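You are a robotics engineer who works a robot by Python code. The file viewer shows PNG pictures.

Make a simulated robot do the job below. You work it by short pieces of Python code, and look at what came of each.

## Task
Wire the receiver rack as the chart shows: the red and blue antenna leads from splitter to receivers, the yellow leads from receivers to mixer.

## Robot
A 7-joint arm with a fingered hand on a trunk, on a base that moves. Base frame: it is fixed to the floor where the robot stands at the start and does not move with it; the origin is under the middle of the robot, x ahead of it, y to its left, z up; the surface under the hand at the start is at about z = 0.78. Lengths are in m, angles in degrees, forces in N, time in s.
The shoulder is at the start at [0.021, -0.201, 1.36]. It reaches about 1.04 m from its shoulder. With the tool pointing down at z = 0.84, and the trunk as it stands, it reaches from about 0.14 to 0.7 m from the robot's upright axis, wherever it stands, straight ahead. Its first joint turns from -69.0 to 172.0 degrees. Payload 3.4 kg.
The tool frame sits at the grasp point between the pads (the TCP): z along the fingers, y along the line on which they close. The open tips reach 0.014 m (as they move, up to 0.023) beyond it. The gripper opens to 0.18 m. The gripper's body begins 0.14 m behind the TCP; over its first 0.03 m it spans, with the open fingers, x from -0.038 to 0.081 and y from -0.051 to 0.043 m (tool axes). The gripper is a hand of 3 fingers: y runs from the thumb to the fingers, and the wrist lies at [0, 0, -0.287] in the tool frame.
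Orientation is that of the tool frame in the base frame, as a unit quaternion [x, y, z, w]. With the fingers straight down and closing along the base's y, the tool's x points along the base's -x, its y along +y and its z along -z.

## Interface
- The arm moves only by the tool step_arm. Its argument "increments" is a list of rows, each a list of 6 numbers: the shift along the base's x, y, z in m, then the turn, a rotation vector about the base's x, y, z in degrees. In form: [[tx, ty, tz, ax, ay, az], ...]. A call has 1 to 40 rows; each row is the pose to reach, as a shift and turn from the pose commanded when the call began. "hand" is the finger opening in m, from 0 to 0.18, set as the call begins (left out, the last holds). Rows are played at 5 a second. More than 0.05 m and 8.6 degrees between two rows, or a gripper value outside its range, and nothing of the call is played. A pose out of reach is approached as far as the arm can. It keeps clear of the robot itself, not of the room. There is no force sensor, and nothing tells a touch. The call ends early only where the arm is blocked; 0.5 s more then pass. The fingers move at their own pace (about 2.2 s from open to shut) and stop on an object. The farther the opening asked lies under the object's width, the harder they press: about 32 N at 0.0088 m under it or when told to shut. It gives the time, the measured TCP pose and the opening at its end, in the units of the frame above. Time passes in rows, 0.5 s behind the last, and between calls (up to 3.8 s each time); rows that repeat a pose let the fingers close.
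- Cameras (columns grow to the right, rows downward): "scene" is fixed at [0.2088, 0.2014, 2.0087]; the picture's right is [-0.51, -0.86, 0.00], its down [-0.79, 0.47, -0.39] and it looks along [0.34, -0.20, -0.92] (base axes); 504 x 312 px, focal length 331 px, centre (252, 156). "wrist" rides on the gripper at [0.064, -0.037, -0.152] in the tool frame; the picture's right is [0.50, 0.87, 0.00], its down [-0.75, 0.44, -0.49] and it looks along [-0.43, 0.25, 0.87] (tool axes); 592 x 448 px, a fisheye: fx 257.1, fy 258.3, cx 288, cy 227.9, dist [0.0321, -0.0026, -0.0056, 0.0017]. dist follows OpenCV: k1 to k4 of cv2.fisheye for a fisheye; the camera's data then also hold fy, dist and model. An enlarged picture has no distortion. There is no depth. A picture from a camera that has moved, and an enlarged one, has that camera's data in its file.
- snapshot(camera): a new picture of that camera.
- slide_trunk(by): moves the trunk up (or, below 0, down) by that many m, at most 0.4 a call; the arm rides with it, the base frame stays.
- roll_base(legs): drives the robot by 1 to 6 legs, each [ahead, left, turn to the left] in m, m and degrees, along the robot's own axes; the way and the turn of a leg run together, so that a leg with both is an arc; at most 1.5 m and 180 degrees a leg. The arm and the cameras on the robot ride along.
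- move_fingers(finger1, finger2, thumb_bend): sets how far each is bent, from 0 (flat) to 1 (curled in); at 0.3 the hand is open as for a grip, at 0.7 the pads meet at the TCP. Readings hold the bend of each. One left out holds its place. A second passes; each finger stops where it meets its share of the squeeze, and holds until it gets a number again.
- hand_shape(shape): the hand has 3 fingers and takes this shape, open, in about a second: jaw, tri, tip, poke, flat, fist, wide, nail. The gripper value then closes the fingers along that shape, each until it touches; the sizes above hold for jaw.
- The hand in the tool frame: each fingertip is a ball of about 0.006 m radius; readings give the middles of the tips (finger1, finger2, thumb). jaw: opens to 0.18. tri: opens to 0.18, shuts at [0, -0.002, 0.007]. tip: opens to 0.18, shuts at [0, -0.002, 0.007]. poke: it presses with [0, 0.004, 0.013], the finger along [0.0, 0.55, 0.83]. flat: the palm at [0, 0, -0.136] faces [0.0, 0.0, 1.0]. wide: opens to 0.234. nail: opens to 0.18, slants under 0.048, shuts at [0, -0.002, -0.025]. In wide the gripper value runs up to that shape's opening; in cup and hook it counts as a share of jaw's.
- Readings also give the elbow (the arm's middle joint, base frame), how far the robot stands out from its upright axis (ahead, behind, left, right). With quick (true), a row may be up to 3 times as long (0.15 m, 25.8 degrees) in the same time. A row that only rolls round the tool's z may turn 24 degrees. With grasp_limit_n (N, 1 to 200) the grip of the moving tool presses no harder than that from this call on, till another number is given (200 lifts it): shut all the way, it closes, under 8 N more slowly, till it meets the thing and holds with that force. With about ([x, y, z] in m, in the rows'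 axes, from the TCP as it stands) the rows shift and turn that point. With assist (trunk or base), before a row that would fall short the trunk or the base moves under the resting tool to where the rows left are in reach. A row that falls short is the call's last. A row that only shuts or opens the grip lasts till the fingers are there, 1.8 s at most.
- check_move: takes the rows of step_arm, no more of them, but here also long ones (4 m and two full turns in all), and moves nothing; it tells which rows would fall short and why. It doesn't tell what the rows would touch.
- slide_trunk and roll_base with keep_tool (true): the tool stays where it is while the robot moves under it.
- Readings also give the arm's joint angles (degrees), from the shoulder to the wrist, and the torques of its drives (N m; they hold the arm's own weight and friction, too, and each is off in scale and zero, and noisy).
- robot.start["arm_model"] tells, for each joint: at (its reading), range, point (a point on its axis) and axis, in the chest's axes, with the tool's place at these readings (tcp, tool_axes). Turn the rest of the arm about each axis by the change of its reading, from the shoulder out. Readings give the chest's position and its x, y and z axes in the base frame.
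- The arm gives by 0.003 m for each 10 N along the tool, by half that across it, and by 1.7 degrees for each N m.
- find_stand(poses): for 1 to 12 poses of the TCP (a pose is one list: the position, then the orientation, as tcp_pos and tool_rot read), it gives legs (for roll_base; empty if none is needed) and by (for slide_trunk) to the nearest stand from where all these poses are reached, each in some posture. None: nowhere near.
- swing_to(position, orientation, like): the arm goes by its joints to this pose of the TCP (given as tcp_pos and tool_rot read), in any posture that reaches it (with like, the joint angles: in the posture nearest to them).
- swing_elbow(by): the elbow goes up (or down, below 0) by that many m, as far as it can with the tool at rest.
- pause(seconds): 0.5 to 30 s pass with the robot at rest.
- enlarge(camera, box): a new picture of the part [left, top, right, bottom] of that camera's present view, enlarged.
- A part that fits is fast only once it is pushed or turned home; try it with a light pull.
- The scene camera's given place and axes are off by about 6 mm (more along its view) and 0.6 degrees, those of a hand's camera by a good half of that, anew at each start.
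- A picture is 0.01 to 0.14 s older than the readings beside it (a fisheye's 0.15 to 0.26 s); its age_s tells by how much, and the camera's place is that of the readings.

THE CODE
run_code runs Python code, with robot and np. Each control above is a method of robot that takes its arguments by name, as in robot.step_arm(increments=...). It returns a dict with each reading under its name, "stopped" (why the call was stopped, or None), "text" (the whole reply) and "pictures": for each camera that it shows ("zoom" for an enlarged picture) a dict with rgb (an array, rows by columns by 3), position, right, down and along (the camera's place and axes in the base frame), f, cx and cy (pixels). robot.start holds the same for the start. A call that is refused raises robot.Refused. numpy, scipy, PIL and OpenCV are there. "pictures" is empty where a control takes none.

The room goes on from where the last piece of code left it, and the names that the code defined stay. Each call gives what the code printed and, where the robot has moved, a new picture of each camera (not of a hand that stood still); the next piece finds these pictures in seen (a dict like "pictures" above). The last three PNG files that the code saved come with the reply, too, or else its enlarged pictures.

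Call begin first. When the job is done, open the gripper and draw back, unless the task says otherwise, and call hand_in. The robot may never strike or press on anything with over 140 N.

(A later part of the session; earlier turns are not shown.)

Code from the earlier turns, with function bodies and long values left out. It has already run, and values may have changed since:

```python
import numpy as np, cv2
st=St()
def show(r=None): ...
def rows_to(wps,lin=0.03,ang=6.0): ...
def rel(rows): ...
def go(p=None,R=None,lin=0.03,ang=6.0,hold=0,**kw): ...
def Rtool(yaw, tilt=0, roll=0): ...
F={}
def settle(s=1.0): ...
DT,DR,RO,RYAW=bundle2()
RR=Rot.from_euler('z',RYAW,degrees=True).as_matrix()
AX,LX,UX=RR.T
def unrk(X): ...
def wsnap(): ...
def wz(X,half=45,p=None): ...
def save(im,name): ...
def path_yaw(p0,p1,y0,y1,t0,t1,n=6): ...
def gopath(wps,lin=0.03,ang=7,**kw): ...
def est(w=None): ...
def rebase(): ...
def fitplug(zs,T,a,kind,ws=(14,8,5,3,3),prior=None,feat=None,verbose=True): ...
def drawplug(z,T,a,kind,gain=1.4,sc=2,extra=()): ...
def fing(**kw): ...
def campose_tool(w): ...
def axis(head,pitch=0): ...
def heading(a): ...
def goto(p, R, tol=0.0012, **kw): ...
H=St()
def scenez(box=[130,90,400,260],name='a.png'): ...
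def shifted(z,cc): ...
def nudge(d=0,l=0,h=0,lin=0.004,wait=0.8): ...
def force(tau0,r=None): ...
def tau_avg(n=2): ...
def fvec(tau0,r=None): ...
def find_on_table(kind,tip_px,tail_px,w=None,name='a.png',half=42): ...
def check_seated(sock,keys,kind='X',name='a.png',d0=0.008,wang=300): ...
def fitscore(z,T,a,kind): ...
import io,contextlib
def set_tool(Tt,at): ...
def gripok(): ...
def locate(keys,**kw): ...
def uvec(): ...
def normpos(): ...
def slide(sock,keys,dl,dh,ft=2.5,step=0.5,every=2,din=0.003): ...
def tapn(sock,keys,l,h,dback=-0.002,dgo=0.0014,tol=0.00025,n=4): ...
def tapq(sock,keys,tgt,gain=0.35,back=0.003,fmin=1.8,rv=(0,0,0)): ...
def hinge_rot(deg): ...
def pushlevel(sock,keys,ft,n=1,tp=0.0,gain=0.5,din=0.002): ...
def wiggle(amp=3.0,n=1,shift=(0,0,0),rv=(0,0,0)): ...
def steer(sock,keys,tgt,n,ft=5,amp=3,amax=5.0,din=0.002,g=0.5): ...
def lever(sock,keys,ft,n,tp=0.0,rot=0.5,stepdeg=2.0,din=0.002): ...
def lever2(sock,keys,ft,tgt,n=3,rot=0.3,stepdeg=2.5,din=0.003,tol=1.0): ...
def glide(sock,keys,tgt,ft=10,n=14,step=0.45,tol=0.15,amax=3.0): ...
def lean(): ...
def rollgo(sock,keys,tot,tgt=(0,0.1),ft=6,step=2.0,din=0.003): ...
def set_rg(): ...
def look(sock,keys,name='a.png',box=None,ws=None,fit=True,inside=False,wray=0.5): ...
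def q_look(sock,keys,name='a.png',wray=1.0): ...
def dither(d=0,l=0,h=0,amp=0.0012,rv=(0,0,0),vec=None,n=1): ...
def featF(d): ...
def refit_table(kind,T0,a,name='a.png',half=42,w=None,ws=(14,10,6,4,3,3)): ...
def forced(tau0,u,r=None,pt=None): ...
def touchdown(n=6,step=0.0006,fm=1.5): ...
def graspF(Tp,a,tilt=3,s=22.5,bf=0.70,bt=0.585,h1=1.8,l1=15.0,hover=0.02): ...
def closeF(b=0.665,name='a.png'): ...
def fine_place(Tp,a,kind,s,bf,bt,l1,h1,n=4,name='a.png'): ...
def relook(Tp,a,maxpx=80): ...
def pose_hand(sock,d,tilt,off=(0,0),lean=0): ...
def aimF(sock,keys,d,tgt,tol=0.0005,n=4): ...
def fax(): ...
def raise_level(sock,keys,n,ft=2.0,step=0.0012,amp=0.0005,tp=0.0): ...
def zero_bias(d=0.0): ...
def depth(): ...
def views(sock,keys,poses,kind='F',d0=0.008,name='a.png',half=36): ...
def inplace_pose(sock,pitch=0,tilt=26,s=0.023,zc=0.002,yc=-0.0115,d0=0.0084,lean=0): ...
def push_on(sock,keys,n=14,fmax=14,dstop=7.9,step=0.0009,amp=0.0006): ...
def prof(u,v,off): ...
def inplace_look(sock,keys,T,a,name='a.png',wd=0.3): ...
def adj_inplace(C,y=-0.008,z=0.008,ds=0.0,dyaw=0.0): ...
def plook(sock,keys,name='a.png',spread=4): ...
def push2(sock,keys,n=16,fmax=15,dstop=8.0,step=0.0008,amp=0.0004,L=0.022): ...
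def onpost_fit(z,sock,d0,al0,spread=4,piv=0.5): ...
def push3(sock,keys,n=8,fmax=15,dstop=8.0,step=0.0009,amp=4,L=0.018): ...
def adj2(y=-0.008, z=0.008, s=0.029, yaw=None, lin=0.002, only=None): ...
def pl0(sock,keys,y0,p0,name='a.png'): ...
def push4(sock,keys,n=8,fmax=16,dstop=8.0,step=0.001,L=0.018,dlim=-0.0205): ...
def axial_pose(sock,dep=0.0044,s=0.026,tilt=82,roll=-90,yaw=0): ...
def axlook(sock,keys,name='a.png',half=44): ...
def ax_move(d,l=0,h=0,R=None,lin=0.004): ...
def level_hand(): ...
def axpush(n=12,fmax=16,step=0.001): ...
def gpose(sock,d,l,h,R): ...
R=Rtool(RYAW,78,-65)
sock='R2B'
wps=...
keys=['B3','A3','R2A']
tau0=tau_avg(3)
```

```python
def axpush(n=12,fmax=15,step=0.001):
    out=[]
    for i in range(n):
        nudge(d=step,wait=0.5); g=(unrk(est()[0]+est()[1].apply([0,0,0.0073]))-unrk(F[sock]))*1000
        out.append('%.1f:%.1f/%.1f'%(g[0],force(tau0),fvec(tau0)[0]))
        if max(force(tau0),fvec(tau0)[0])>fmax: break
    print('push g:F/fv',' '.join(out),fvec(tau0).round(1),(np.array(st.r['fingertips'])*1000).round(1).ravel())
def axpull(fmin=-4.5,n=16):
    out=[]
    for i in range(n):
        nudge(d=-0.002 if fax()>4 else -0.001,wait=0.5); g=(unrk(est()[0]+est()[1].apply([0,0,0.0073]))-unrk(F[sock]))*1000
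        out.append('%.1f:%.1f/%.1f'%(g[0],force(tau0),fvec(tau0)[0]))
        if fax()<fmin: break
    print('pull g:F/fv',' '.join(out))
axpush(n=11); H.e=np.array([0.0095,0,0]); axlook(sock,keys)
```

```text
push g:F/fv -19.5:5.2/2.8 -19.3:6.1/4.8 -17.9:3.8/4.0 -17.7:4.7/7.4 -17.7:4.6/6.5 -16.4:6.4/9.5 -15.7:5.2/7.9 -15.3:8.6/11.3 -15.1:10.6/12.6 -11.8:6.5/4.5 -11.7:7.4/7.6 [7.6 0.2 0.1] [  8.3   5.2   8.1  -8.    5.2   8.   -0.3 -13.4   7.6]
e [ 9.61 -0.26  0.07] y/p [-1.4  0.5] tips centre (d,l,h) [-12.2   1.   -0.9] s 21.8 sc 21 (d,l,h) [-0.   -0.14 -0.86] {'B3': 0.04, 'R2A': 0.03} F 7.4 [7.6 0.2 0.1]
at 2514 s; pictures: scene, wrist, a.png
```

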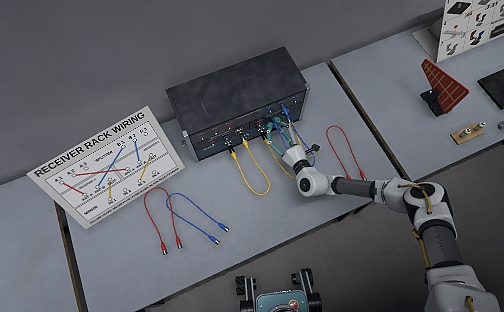

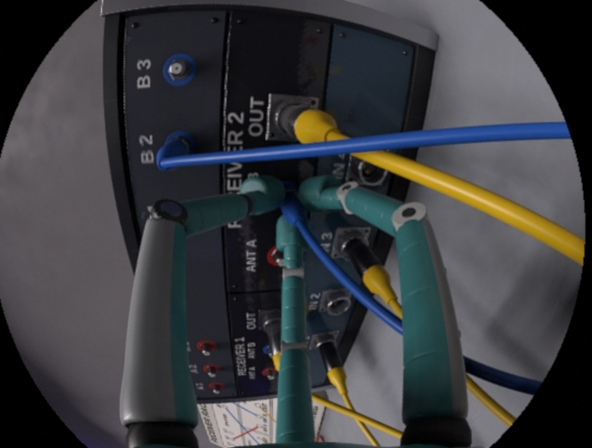

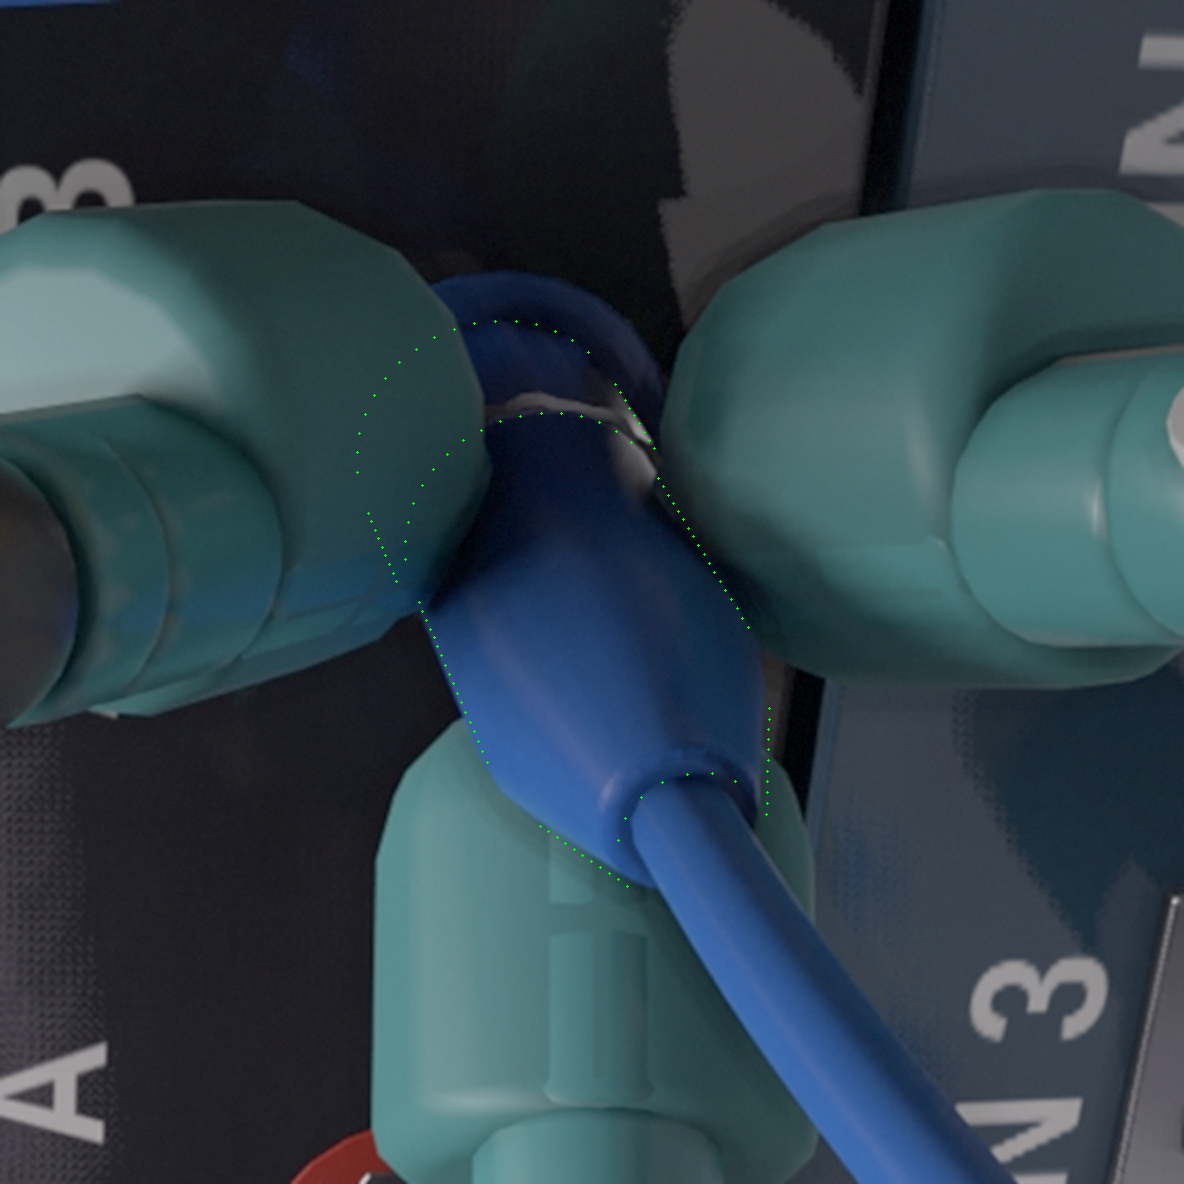

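```python
fing(finger1=0.71,finger2=0.71,thumb_bend=0.70); settle(0.5)
axpush(n=5); axlook(sock,keys,None); axpull(); axlook(sock,keys,'b.png')
nudge(d=0.003); print(fvec(tau0).round(1))
fing(finger1=0.63,finger2=0.63,thumb_bend=0.63); settle(0.5); axlook(sock,keys)
```

```text
bend [0.68, 0.68, 0.7] gap 0.0044 tips [[9.3, 7.3, 7.7], [-8.2, 7.0, 6.7], [0.1, -9.6, 9.7]]
push g:F/fv -10.1:0.1/7.9 -9.8:0.3/11.7 -9.6:3.2/13.4 -10.3:4.3/15.5 [15.5  0.8 -4.7] [ 9.3  7.3  7.7 -8.2  7.   6.7  0.1 -9.6  9.7]
e [ 9.51 -0.2   0.05] y/p [-1.1  0. ] tips centre (d,l,h) [-10.8  -0.1   1.1] s 20.3 sc 26 (d,l,h) [-1.15  0.88 -1.18] {'B3': 0.06, 'R2A': 0.07} F 4.0 [15.7  0.8 -4.9]
pull g:F/fv -10.5:2.0/12.4 -11.4:-1.5/8.1 -11.3:-0.7/7.1 -11.4:-1.6/4.5 -11.7:-2.5/2.2 -11.1:-6.9/0.2 -11.2:-6.4/1.2 -11.5:-8.2/-1.7
e [ 9.45 -0.15 -0.04] y/p [-0.9 -0.6] tips centre (d,l,h) [-12.6  -0.1   1. ] s 22.1 sc 30 (d,l,h) [-0.78 -1.04 -2.04] {'B3': 0.16, 'R2A': 0.2} F -8.2 [-1.7  0.6 -2.6]
[ 3.1  0.7 -3.9]
bend [0.63, 0.63, 0.63] gap 0.0237 tips [[19.7, 10.9, 6.5], [-19.3, 10.1, 7.1], [0.1, -23.5, 6.6]]
e [ 9.33 -0.16  0.32] y/p [ 0.9 -1. ] tips centre (d,l,h) [-10.6   0.2  -0.3] s 20.0 sc 69 (d,l,h) [ 0.31 -0.01 -1.51] {'B3': 0.02} F 0.5 [ 1.   0.1 -0.2]
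at 2530 s; pictures: scene, wrist, b.png, a.png
```

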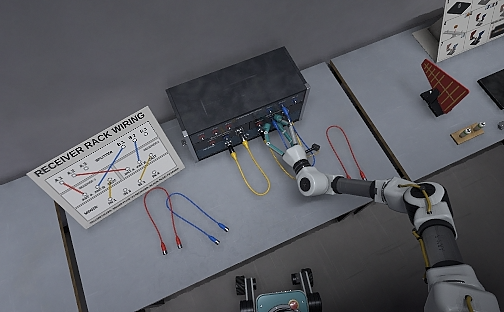

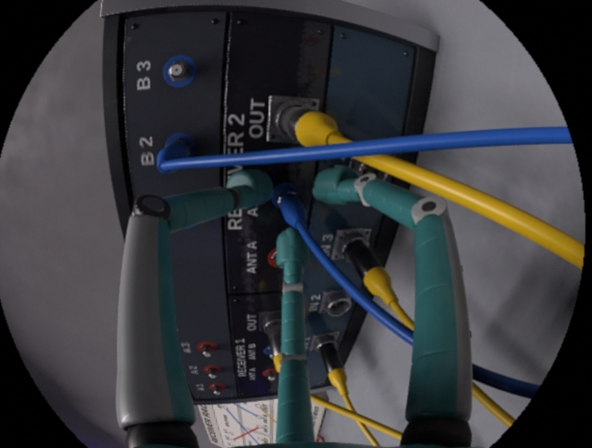

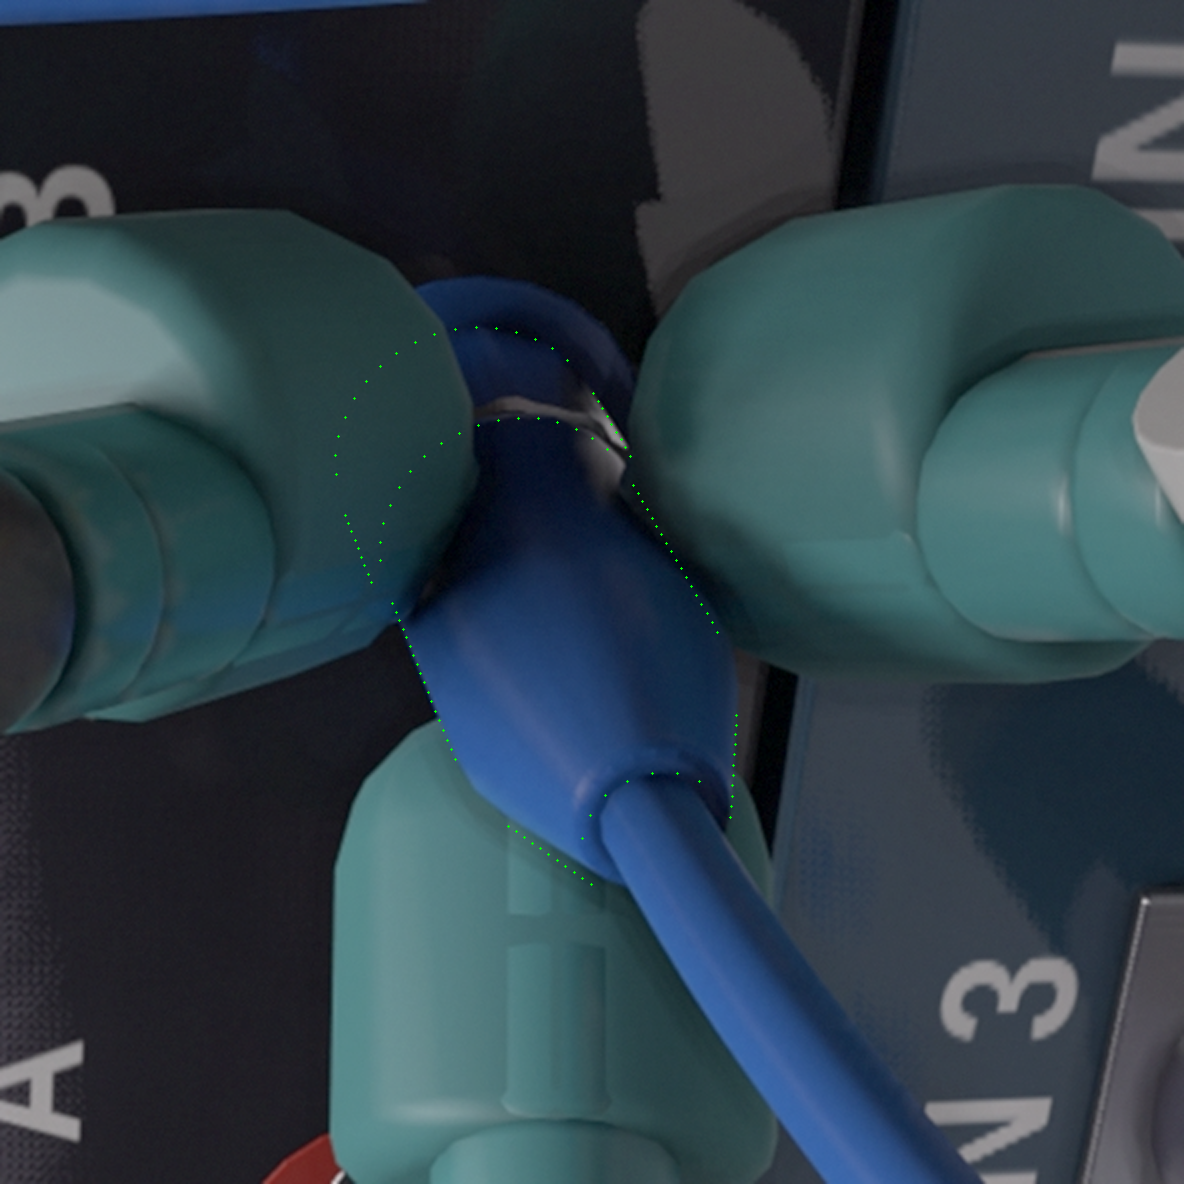

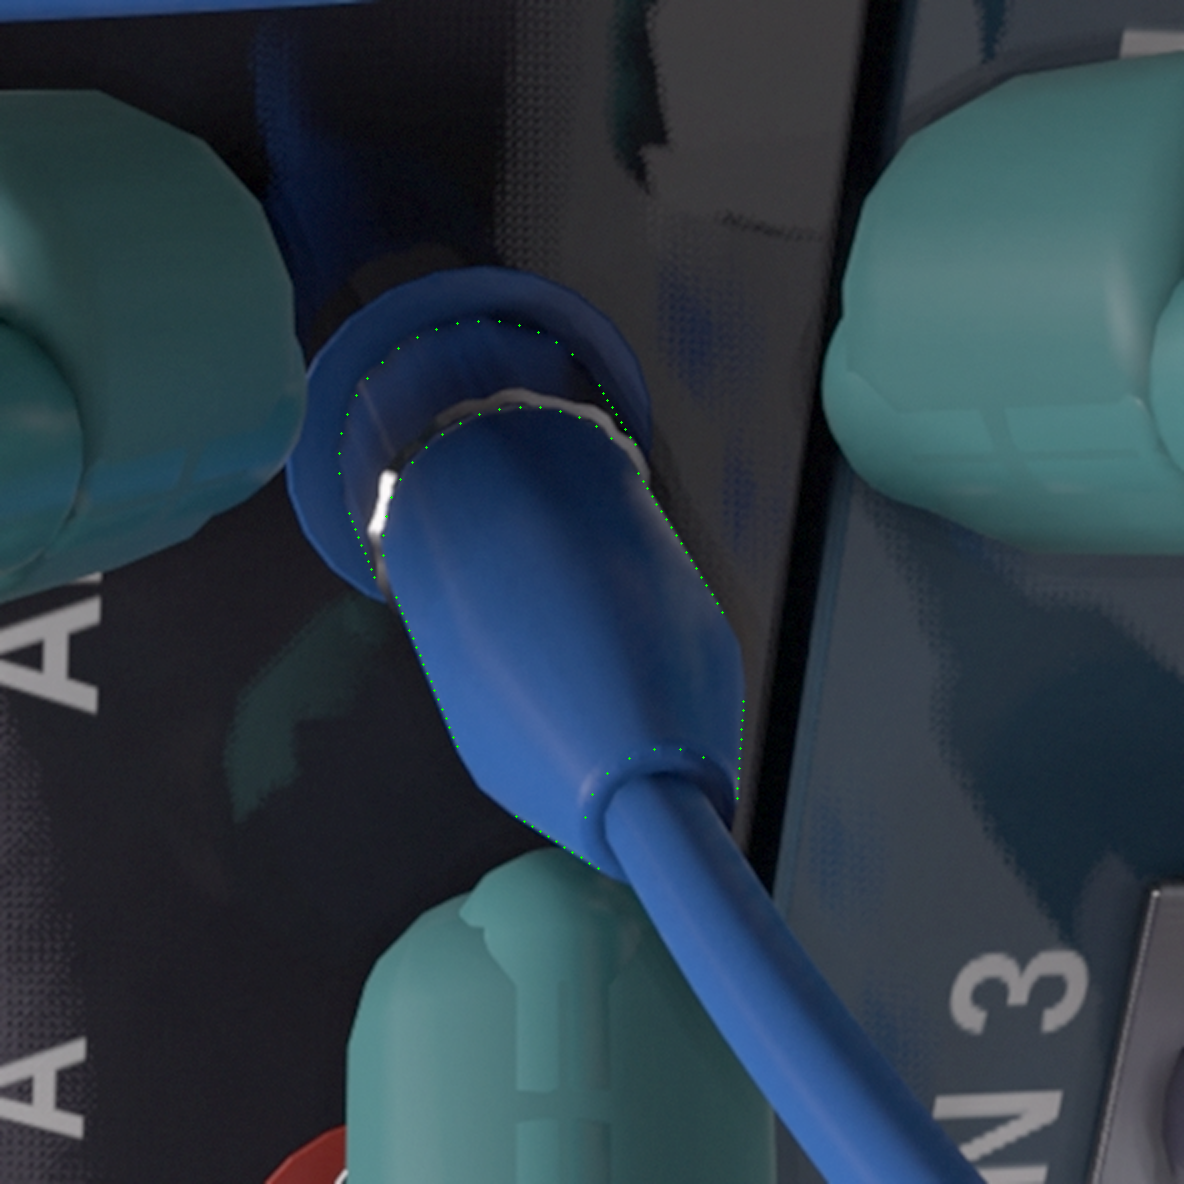

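```python
R=st.R
wps=[gpose(sock,-0.052,0.0,0.001,R),gpose(sock,-0.055,0.002,0.03,R),gpose(sock,-0.06,0.028,0.04,R),gpose(sock,-0.07,0.028,0.11,R),gpose(sock,-0.08,0.02,0.14,R)]
r=gopath(wps,lin=0.008,ang=4)
p0=st.p.copy(); p1=F['R2B']-AX*0.085+UX*0.125
wps=[(p0+(p1-p0)*k/6,Rtool(RYAW,78+(25-78)*k/6,-65*(1-k/6))) for k in range(1,7)]
r=gopath(wps,lin=0.015,ang=5); settle(1); rebase(); show()
fing(finger1=0.52,finger2=0.52,thumb_bend=0.50)
def check_F(sock,keys,name=None,half=30,d0=0.0095):
    with contextlib.redirect_stdout(io.StringIO()): cc=locate(keys)
    z=shifted(wz(F[sock]+AX*(d0-0.02),half),cc); T0=F[sock]+AX*d0
    Tt,aa=fitplug([z],T0,AX,'F',ws=(20,10,5,3),verbose=False,prior=lambda T,a:list((RR.T@(T-a*0.005-T0+AX*0.005))*1000*[0.2,6,12]))
    print(sock,'(d,l,h)',((unrk(Tt)-unrk(F[sock]))*1000).round(2),'yaw/pitch',np.degrees((RR.T@aa)[1:]).round(1),round(fitscore(z,Tt,aa,'F')),H.loc.strip()[9:])
    return cv2.resize(drawplug(z,Tt,aa,'F'),(700,700),interpolation=cv2.INTER_AREA)
keys=['B1','B3','R2A']
save(np.hstack([check_F('R2B',keys),check_F('B2',keys,half=42)]),'a.png'); scenez([150,60,460,280],'c.png')
```

```text
t 2540.8 pos [ 0.6149 -0.1665  1.0134] dp [0.3652 1.7506 0.5938] drot [ 0.02  0.04 -0.03] gap 0.0234 stop None 
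  q [80.5, 32.8, -99.8, 102.5, 56.0, -63.6, -28.8] tau [21.44, 0.17, 7.93, 1.72, -1.1, 0.19, 0.08]
bend [0.52, 0.52, 0.5] gap 0.0702 tips [[40.9, 22.6, 7.2], [-40.0, 23.9, 8.1], [-0.3, -51.1, 7.2]]
R2B (d,l,h) [10.31  0.08  0.03] yaw/pitch [0.3 0.3] 77 (d,l,h) [0.98 1.15 1.7 ] {'B1': 0.02, 'R2A': 0.03}
B2 (d,l,h) [10.27  0.02  0.06] yaw/pitch [0.7 0.5] 100 (d,l,h) [0.98 1.15 1.7 ] {'B1': 0.02, 'R2A': 0.03}
at 2542 s; pictures: scene, wrist, a.png, c.png
```

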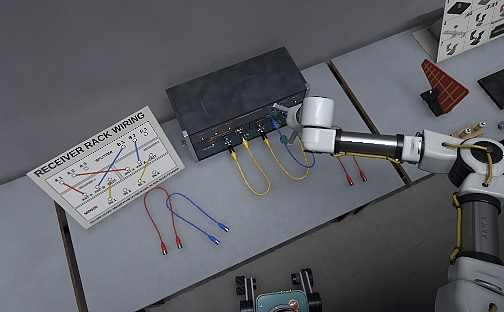

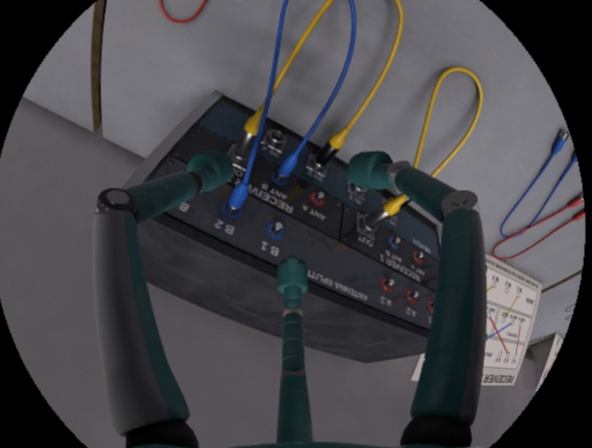

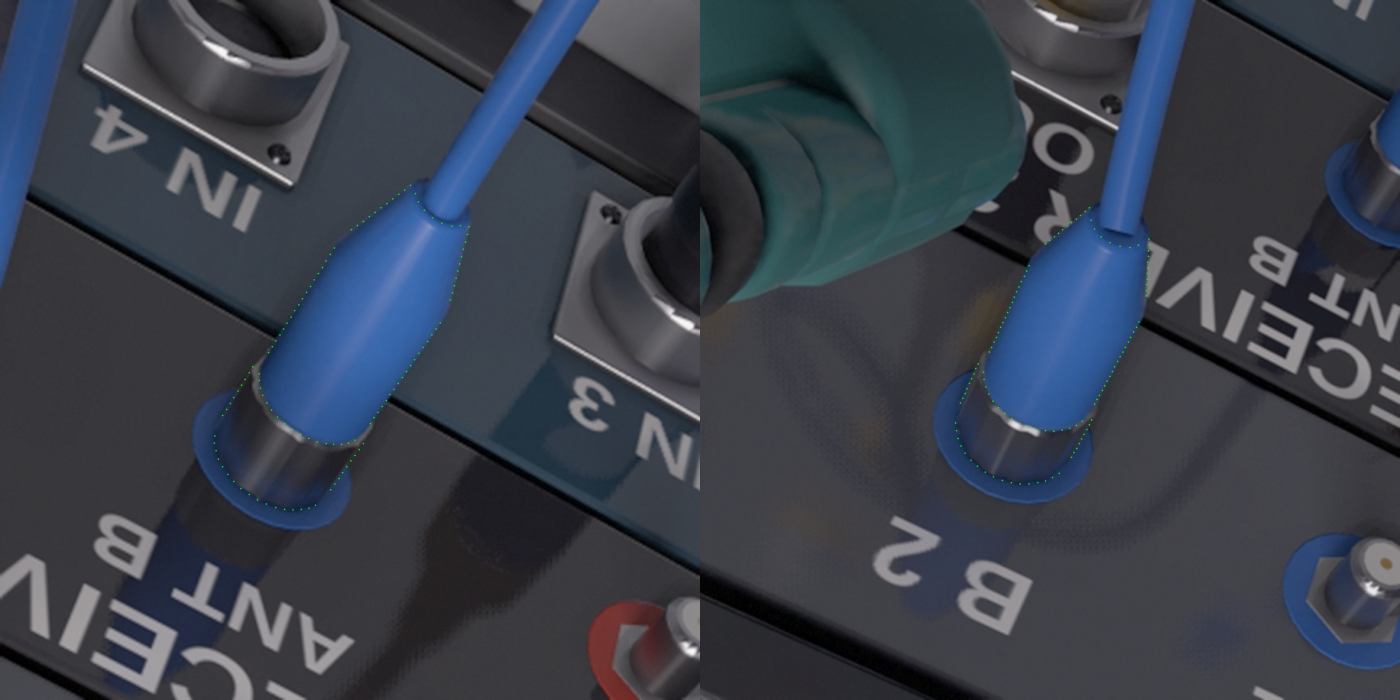

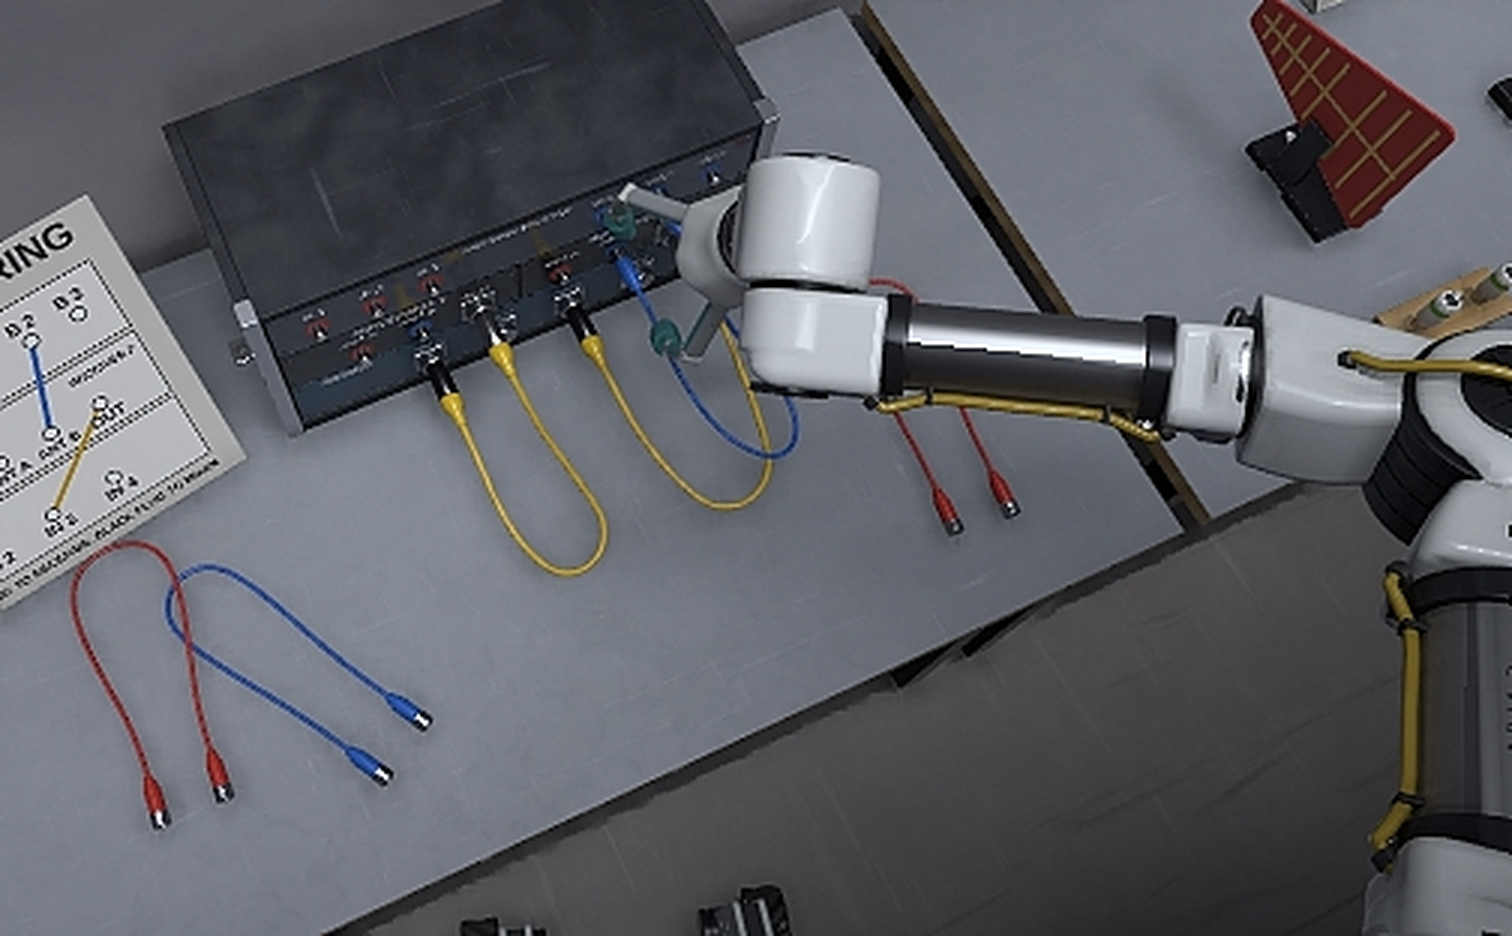

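```python
def to_level(sock,roll=-90,tilt=78,d=-0.075,l=0,h=0.09,t0=25,r0=0):
    p1,R1=gpose(sock,d,l,h,Rtool(RYAW,tilt,roll)); p0=st.p.copy(); y0=heading(st.R.apply([-1,0,0])) if t0<45 else RYAW
    wps=[(p0+(p1-p0)*k/6,Rtool(y0+(RYAW-y0)*k/6,t0+(tilt-t0)*k/6,r0+(roll-r0)*k/6)) for k in range(1,7)]
    r=gopath(wps,lin=0.015,ang=5); settle(0.8); rebase(); show(); return r
def gmeas(sock,keys):
    with contextlib.redirect_stdout(io.StringIO()): cc=locate(keys)
    z=shifted(wz(F[sock]-AX*0.015,50),cc); p,R=campose_tool(z); H.g=unrk(p+R.apply([0,0,0.0073]))-unrk(F[sock]); print('g',(H.g*1000).round(1),H.loc.strip()[9:]); return z
sock='R1O'; keys=['R2A','A3','B1','R1B']
goto(F[sock]-AX*0.09+UX*0.10,Rtool(RYAW,25),lin=0.015); check_seated(sock,['R2A','A3','R1B','A2'],name='b.png')
to_level(sock,d=-0.06,h=0.075); fing(finger1=0.61,finger2=0.61,thumb_bend=0.61)
R=st.R; go(*gpose(sock,-0.045,0,0.04,R),lin=0.008); settle(0.8); z=gmeas(sock,keys)
ax_move(-0.032,0,0); z=gmeas(sock,keys); save(z['rgb'],'a.png')
```

```text
cam corr (d,l,h) [ 0.83 -0.33  1.25] {'R1B': 0.04, 'A2': 0.03}
  seated fit (d,l,h) [ 7.94 -0.04  0.  ] yaw/pitch [-0.1 -0. ]
t 2551.2 pos [ 0.6477 -0.0348  0.9642] dp [-0.0278  0.361  -0.9266] drot [-0.06 -0.07  0.05] gap 0.0702 stop None 
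  q [63.3, 18.9, -124.0, 87.7, -34.8, -67.3, -52.0] tau [18.18, -1.05, 5.89, 3.39, -0.58, -0.47, 0.06]
bend [0.61, 0.61, 0.61] gap 0.0314 tips [[22.3, 13.5, 7.6], [-24.3, 14.2, 7.8], [0.3, -27.3, 6.7]]
g [-45.8   0.4  39.2] (d,l,h) [-0.25 -1.    0.15] {'R2A': 0.01, 'B1': 0.01}
g [-31.2  -1.1  -0.7] (d,l,h) [-0.31  0.2  -1.48] {'R2A': 0.05, 'R1B': 0.03}
at 2558 s; pictures: scene, wrist, b.png, a.png
```

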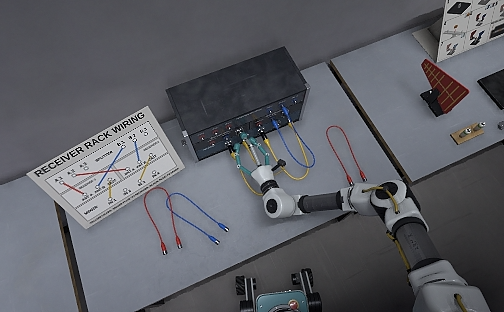

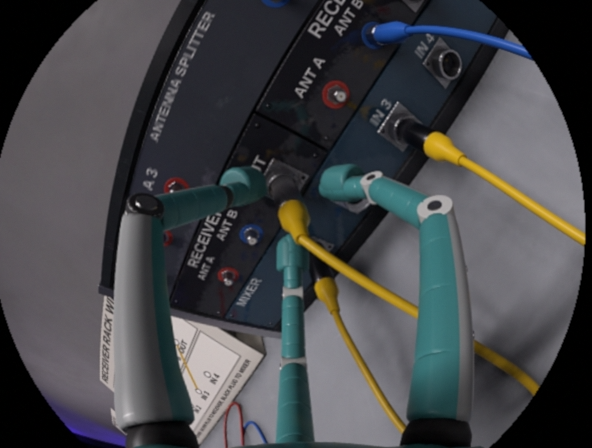

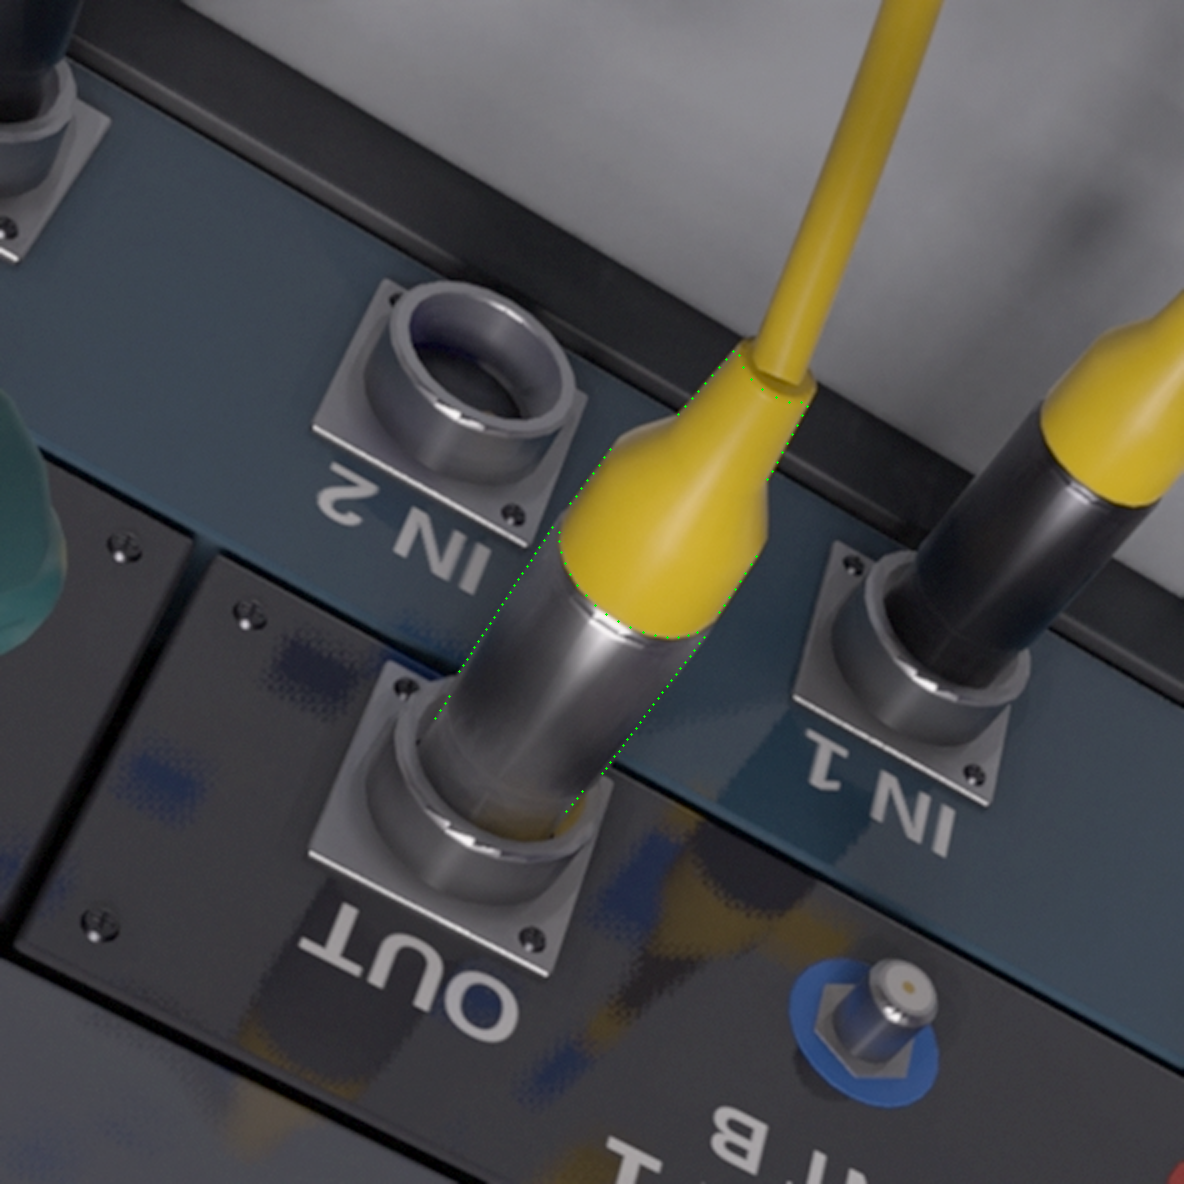

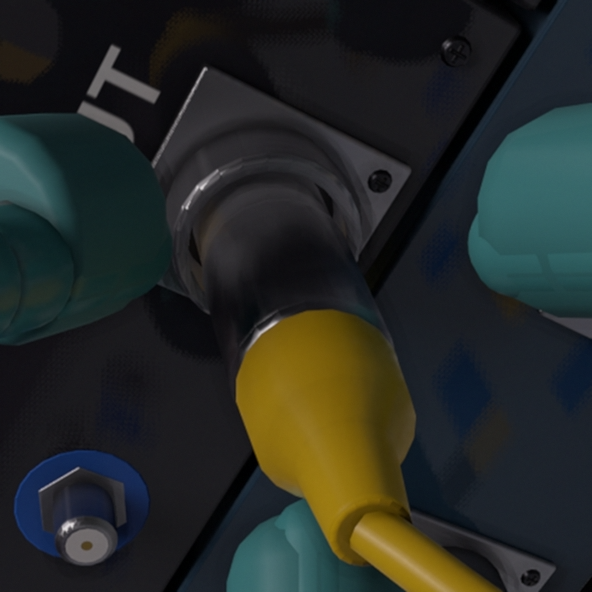

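```python
ax_move(-0.030,0,0); tau0=tau_avg(3)
fing(finger1=0.65,finger2=0.65,thumb_bend=0.65); fing(finger1=0.70,finger2=0.70,thumb_bend=0.685); settle(0.5)
z0=gmeas(sock,keys)
axpush(n=14,fmax=22); z1=gmeas(sock,keys); axpull(); nudge(d=0.003)
fing(finger1=0.61,finger2=0.61,thumb_bend=0.61); settle(0.5); z2=gmeas(sock,keys)
save(np.hstack([z0['rgb'],z1['rgb'],z2['rgb']]),'a.png')
```

```text
bend [0.65, 0.65, 0.65] gap 0.0154 tips [[15.3, 8.9, 8.1], [-15.5, 8.9, 6.8], [-0.6, -18.4, 7.0]]
bend [0.67, 0.67, 0.68] gap 0.0076 tips [[10.9, 8.1, 8.6], [-11.2, 7.0, 9.1], [-0.5, -13.6, 8.4]]
g [-30.9  -0.1   1.4] (d,l,h) [-0.8   1.05 -1.25] {'R2A': 0.09, 'A3': 0.08, 'R1B': 0.05}
push g:F/fv -30.4:-2.4/4.1 -30.2:-1.3/5.4 -30.2:-1.3/5.3 -29.6:-0.3/6.8 -29.2:1.0/9.3 -28.8:2.2/11.8 -28.5:3.0/13.7 -28.2:4.8/16.3 -28.2:5.2/16.1 -27.9:6.6/17.4 -27.7:7.1/17.6 -27.2:9.4/21.1 -27.3:9.0/19.5 -25.8:7.7/21.6 [21.6  1.5 -7.5] [ 13.3   7.7  10.3  -8.9   8.4   7.6  -0.6 -10.9   6. ]
g [-26.8   1.6   2. ] (d,l,h) [-1.43  0.28 -2.07] {'R2A': 0.21, 'A3': 0.09, 'R1B': 0.11}
pull g:F/fv -25.9:5.2/19.0 -26.1:5.8/15.8 -27.3:5.0/12.6 -27.4:1.3/7.5 -27.9:0.6/2.4 -27.9:1.1/2.2 -28.0:-0.2/0.1 -28.2:-1.4/-1.7 -28.2:-1.9/-1.2 -28.7:-1.7/-4.0 -28.8:-1.9/-3.7 -29.2:-5.0/-8.0
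bend [0.61, 0.61, 0.61] gap 0.0314 tips [[22.9, 14.4, 8.5], [-22.8, 13.9, 8.6], [-0.2, -27.0, 7.5]]
g [-31.   -0.2   0.7] (d,l,h) [-0.16  0.03 -1.56] {'R2A': 0.08, 'R1B': 0.06}
at 2590 s; pictures: scene, wrist, a.png
```

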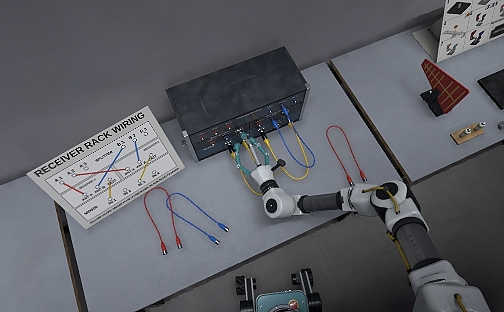

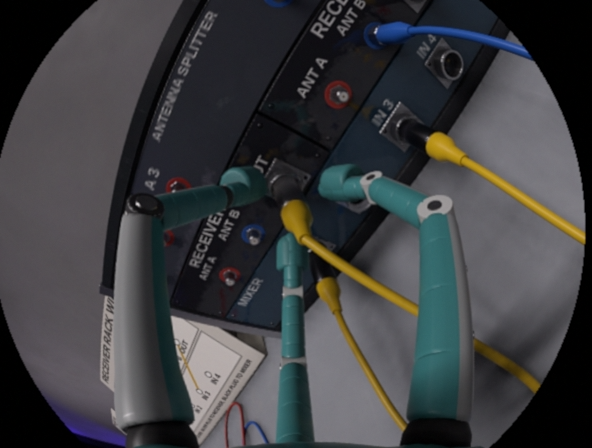

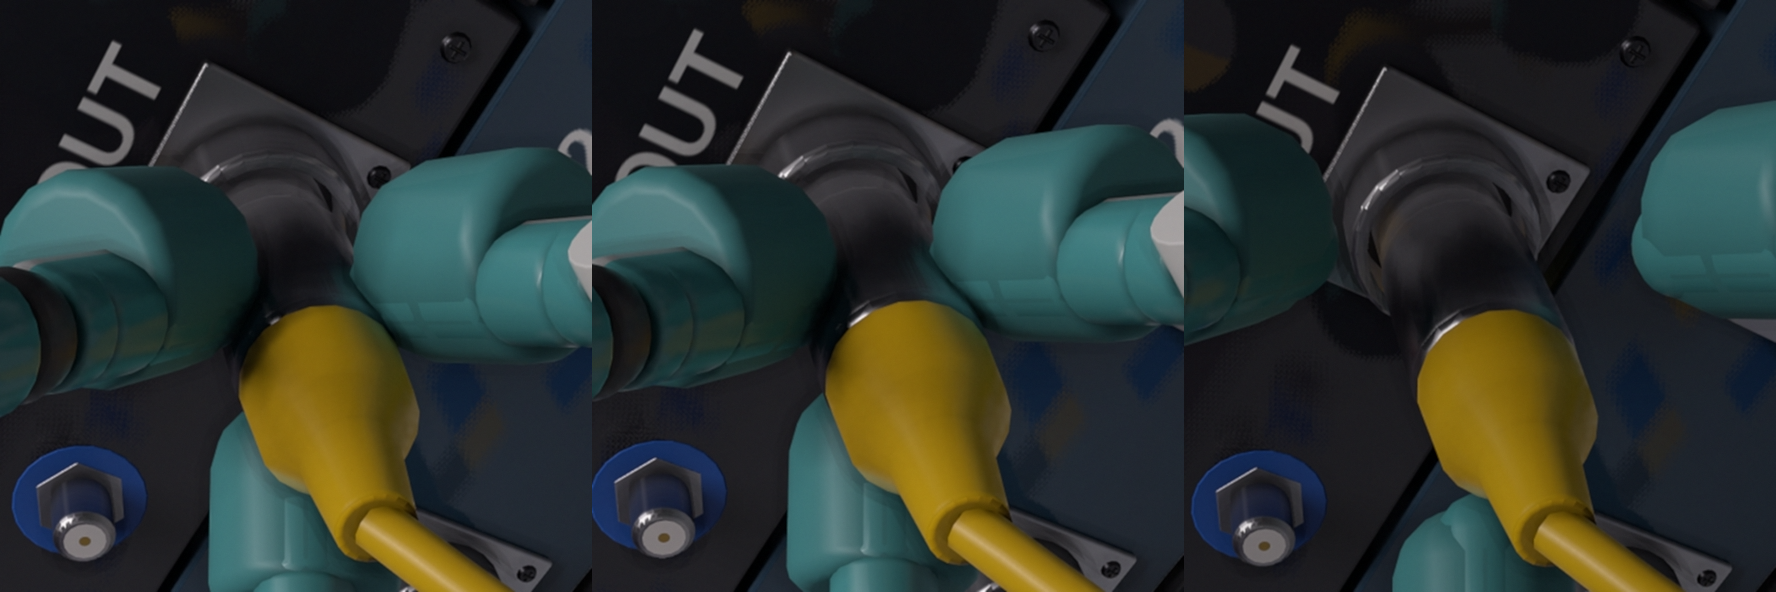

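```python
def from_level(sock,roll,p1=None,yaw=RYAW,tilt=25,t0=78,back=-0.05,up=0.075):
    R=st.R; r=gopath([gpose(sock,back,0,0.002,R),gpose(sock,back-0.01,0,up,R)],lin=0.008,ang=4)
    p0=st.p.copy(); p1=p0-AX*0.03+UX*0.02 if p1 is None else np.array(p1)
    wps=[(p0+(p1-p0)*k/6,Rtool(RYAW+(yaw-RYAW)*k/6,t0+(tilt-t0)*k/6,roll*(1-k/6))) for k in range(1,7)]
    r=gopath(wps,lin=0.015,ang=5); settle(0.8); rebase(); show()
from_level(sock,-90,p1=[0.55,-0.1,1.0],yaw=-8,tilt=15)
for hd in (180,-180):
    wps=path_yaw(st.p,[0.37,-0.35,0.92],-8,hd,15,3,n=8)+[(np.array([0.36,-0.35,0.79]),Rtool(hd,3))]
    c=robot.check_move(increments=rel(rows_to(wps,0.1,20))); print(hd,c['text'])
```

```text
t 2600.0 pos [ 0.5506 -0.0999  0.9988] dp [ 1.2568 -0.1969 -0.4188] drot [-0.    0.07  0.03] gap 0.0311 stop None 
  q [69.7, 28.9, -86.6, 108.6, 57.5, -82.8, -26.7] tau [19.98, -0.55, 7.59, 3.47, -1.06, 0.12, 0.07]
180 would fall short: row 11, 12, 13, 14, 15, 16 (row 11: joint 7 at its end (1 is at the shoulder); short by 0.016 m and 9.0 degrees; another posture of the arm reaches the last pose; with assist the robot looks for a place from which the rows are in reach)
fingertips at the last pose, as now bent (base frame): [[0.383, -0.363, 0.78], [0.337, -0.363, 0.783], [0.36, -0.323, 0.783]]
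-180 every row is in reach
fingertips at the last pose, as now bent (base frame): [[0.383, -0.363, 0.78], [0.337, -0.363, 0.783], [0.36, -0.323, 0.783]]
at 2600 s; pictures: scene, wrist
```

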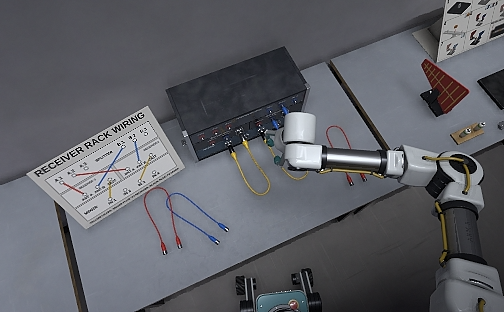

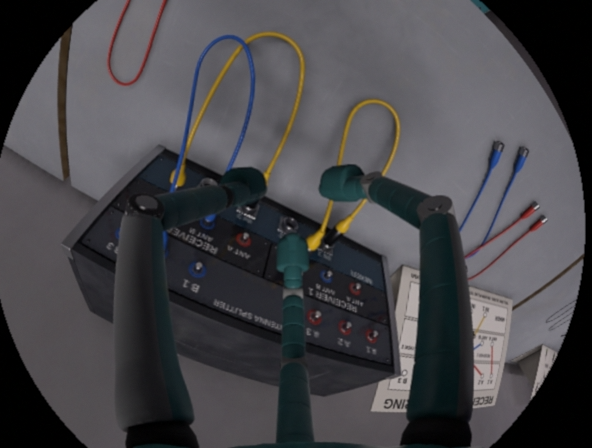

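```python
wps=path_yaw(st.p,[0.37,-0.37,0.90],-8,-180,15,3,n=8)
r=gopath(wps,lin=0.03,ang=7); settle(1); rebase(); show()
w=wsnap(); save(cv2.resize(w['rgb'],None,fx=2,fy=2,interpolation=cv2.INTER_CUBIC),'a.png')
```

```text
t 2608.0 pos [ 0.37   -0.3722  0.8966] dp [ 0.4994  0.324  -0.5569] drot [-0.02  0.02  0.14] gap 0.0311 stop None 
  q [43.9, 50.4, -57.9, 98.8, 62.6, -91.0, 105.7] tau [16.77, 5.44, 7.07, 4.66, -0.88, -0.07, 0.06]
at 2608 s; pictures: scene, wrist, a.png
```

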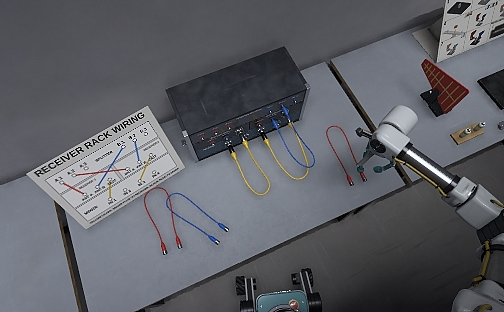

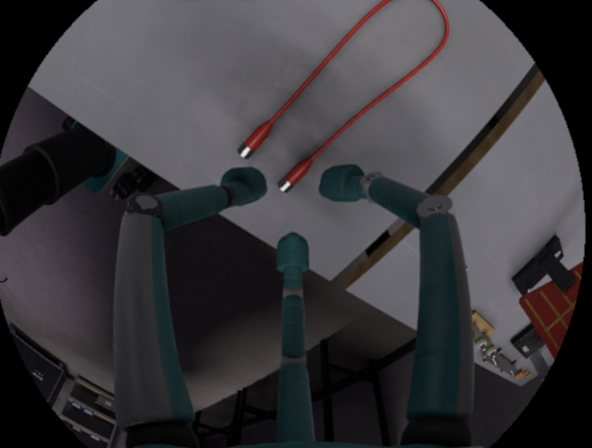

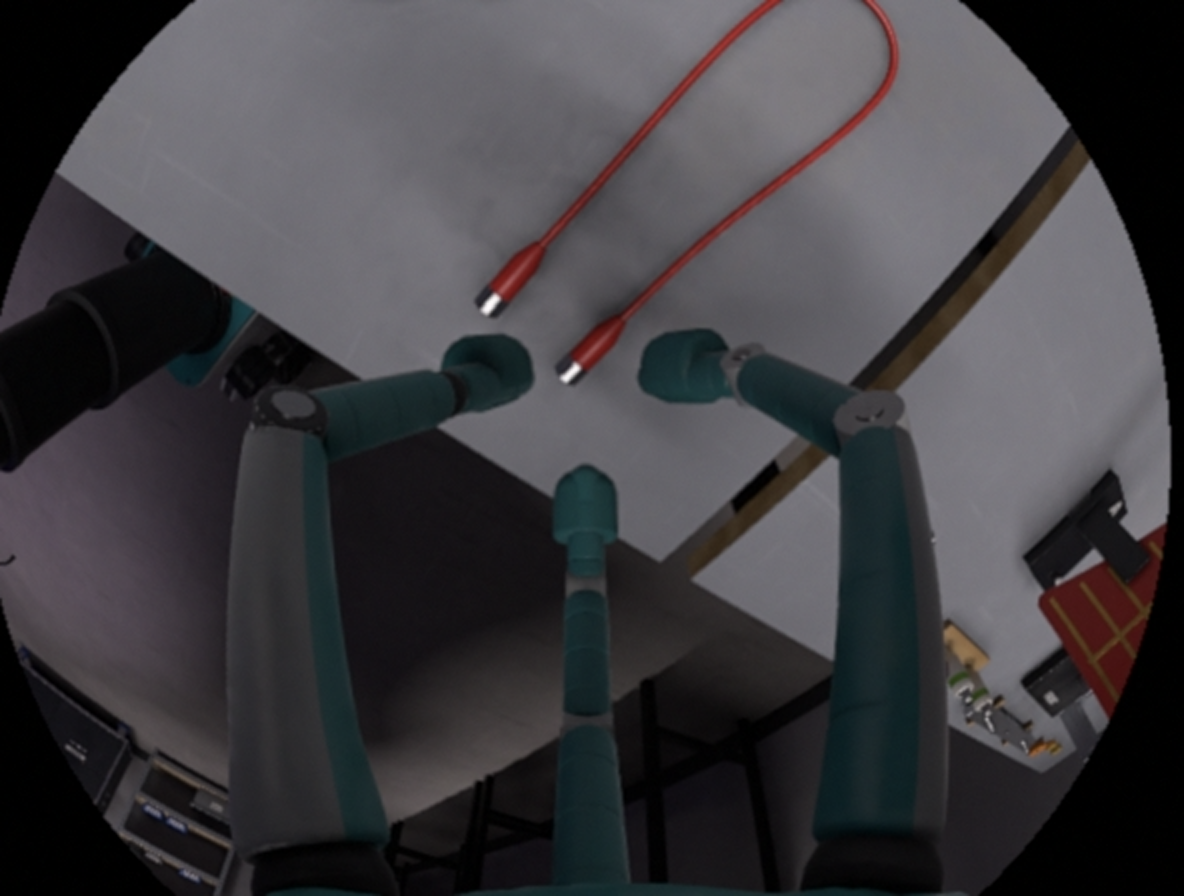

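```python
H.col='r'; H.rg=None; H.kind='F'; BOXH=[236,146,336,246]
To,ao=find_on_table('F',(241,154),(271,121),w,None,half=36)
Tp,a=find_on_table('F',(282,188),(312,159),w,None,half=36); print(Tp,heading(a),To,heading(ao))
fing(finger1=0.70,finger2=0.70,thumb_bend=0.59)
Tp,a=graspF(Tp,a,s=23,bt=0.59)
```

```text
fit tip [ 0.3488 -0.3224  0.7856] head 167.4 pitch 1.3 n 117 med 0.29 sd [0.12 0.05 0.28 0.05 0.3 ]
fit tip [ 0.3366 -0.376   0.7859] head 167.2 pitch 0.9 n 115 med 0.2 sd [0.14 0.08 0.32 0.09 0.29]
[ 0.3366 -0.376   0.7859] 167.17111888466158 [ 0.3488 -0.3224  0.7856] 167.4292514174779
bend [0.7, 0.7, 0.59] gap 0.0197 tips [[5.9, 3.4, 8.0], [-6.4, 4.3, 7.9], [0.5, -30.8, 6.3]]
fit tip [ 0.3385 -0.3754  0.7867] head 167.0 pitch 0.2 n 114 med 0.26 sd [0.12 0.04 0.19 0.05 0.21]
  tips (s,l,h) [[28.2, 15.3, 5.1], [16.9, 15.2, 5.8], [22.6, -19.7, 5.5]] head 166.9 dyaw 0.1 z 0.7849 sc 92
  tips (s,l,h) [[28.9, 14.9, 4.0], [17.6, 14.9, 4.7], [23.3, -20.1, 4.5]] head 166.9 dyaw 0.1 z 0.7861 sc 95
  tips (s,l,h) [[28.6, 14.9, 2.5], [17.3, 14.8, 3.1], [23.0, -20.1, 2.9]] head 166.9 dyaw 0.1 z 0.7864 sc 82
  tips (s,l,h) [[28.2, 15.7, 1.6], [17.0, 15.7, 2.3], [22.7, -19.3, 2.1]] head 166.9 dyaw 0.1 z 0.7859 sc 91
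[[0.0063, 0.0039, 0.0071], [-0.0057, 0.0033, 0.0071], [0.0005, -0.0308, 0.0063]] [6.9403 7.6235 8.1893]
at 2619 s; pictures: scene, wrist, a.png
```

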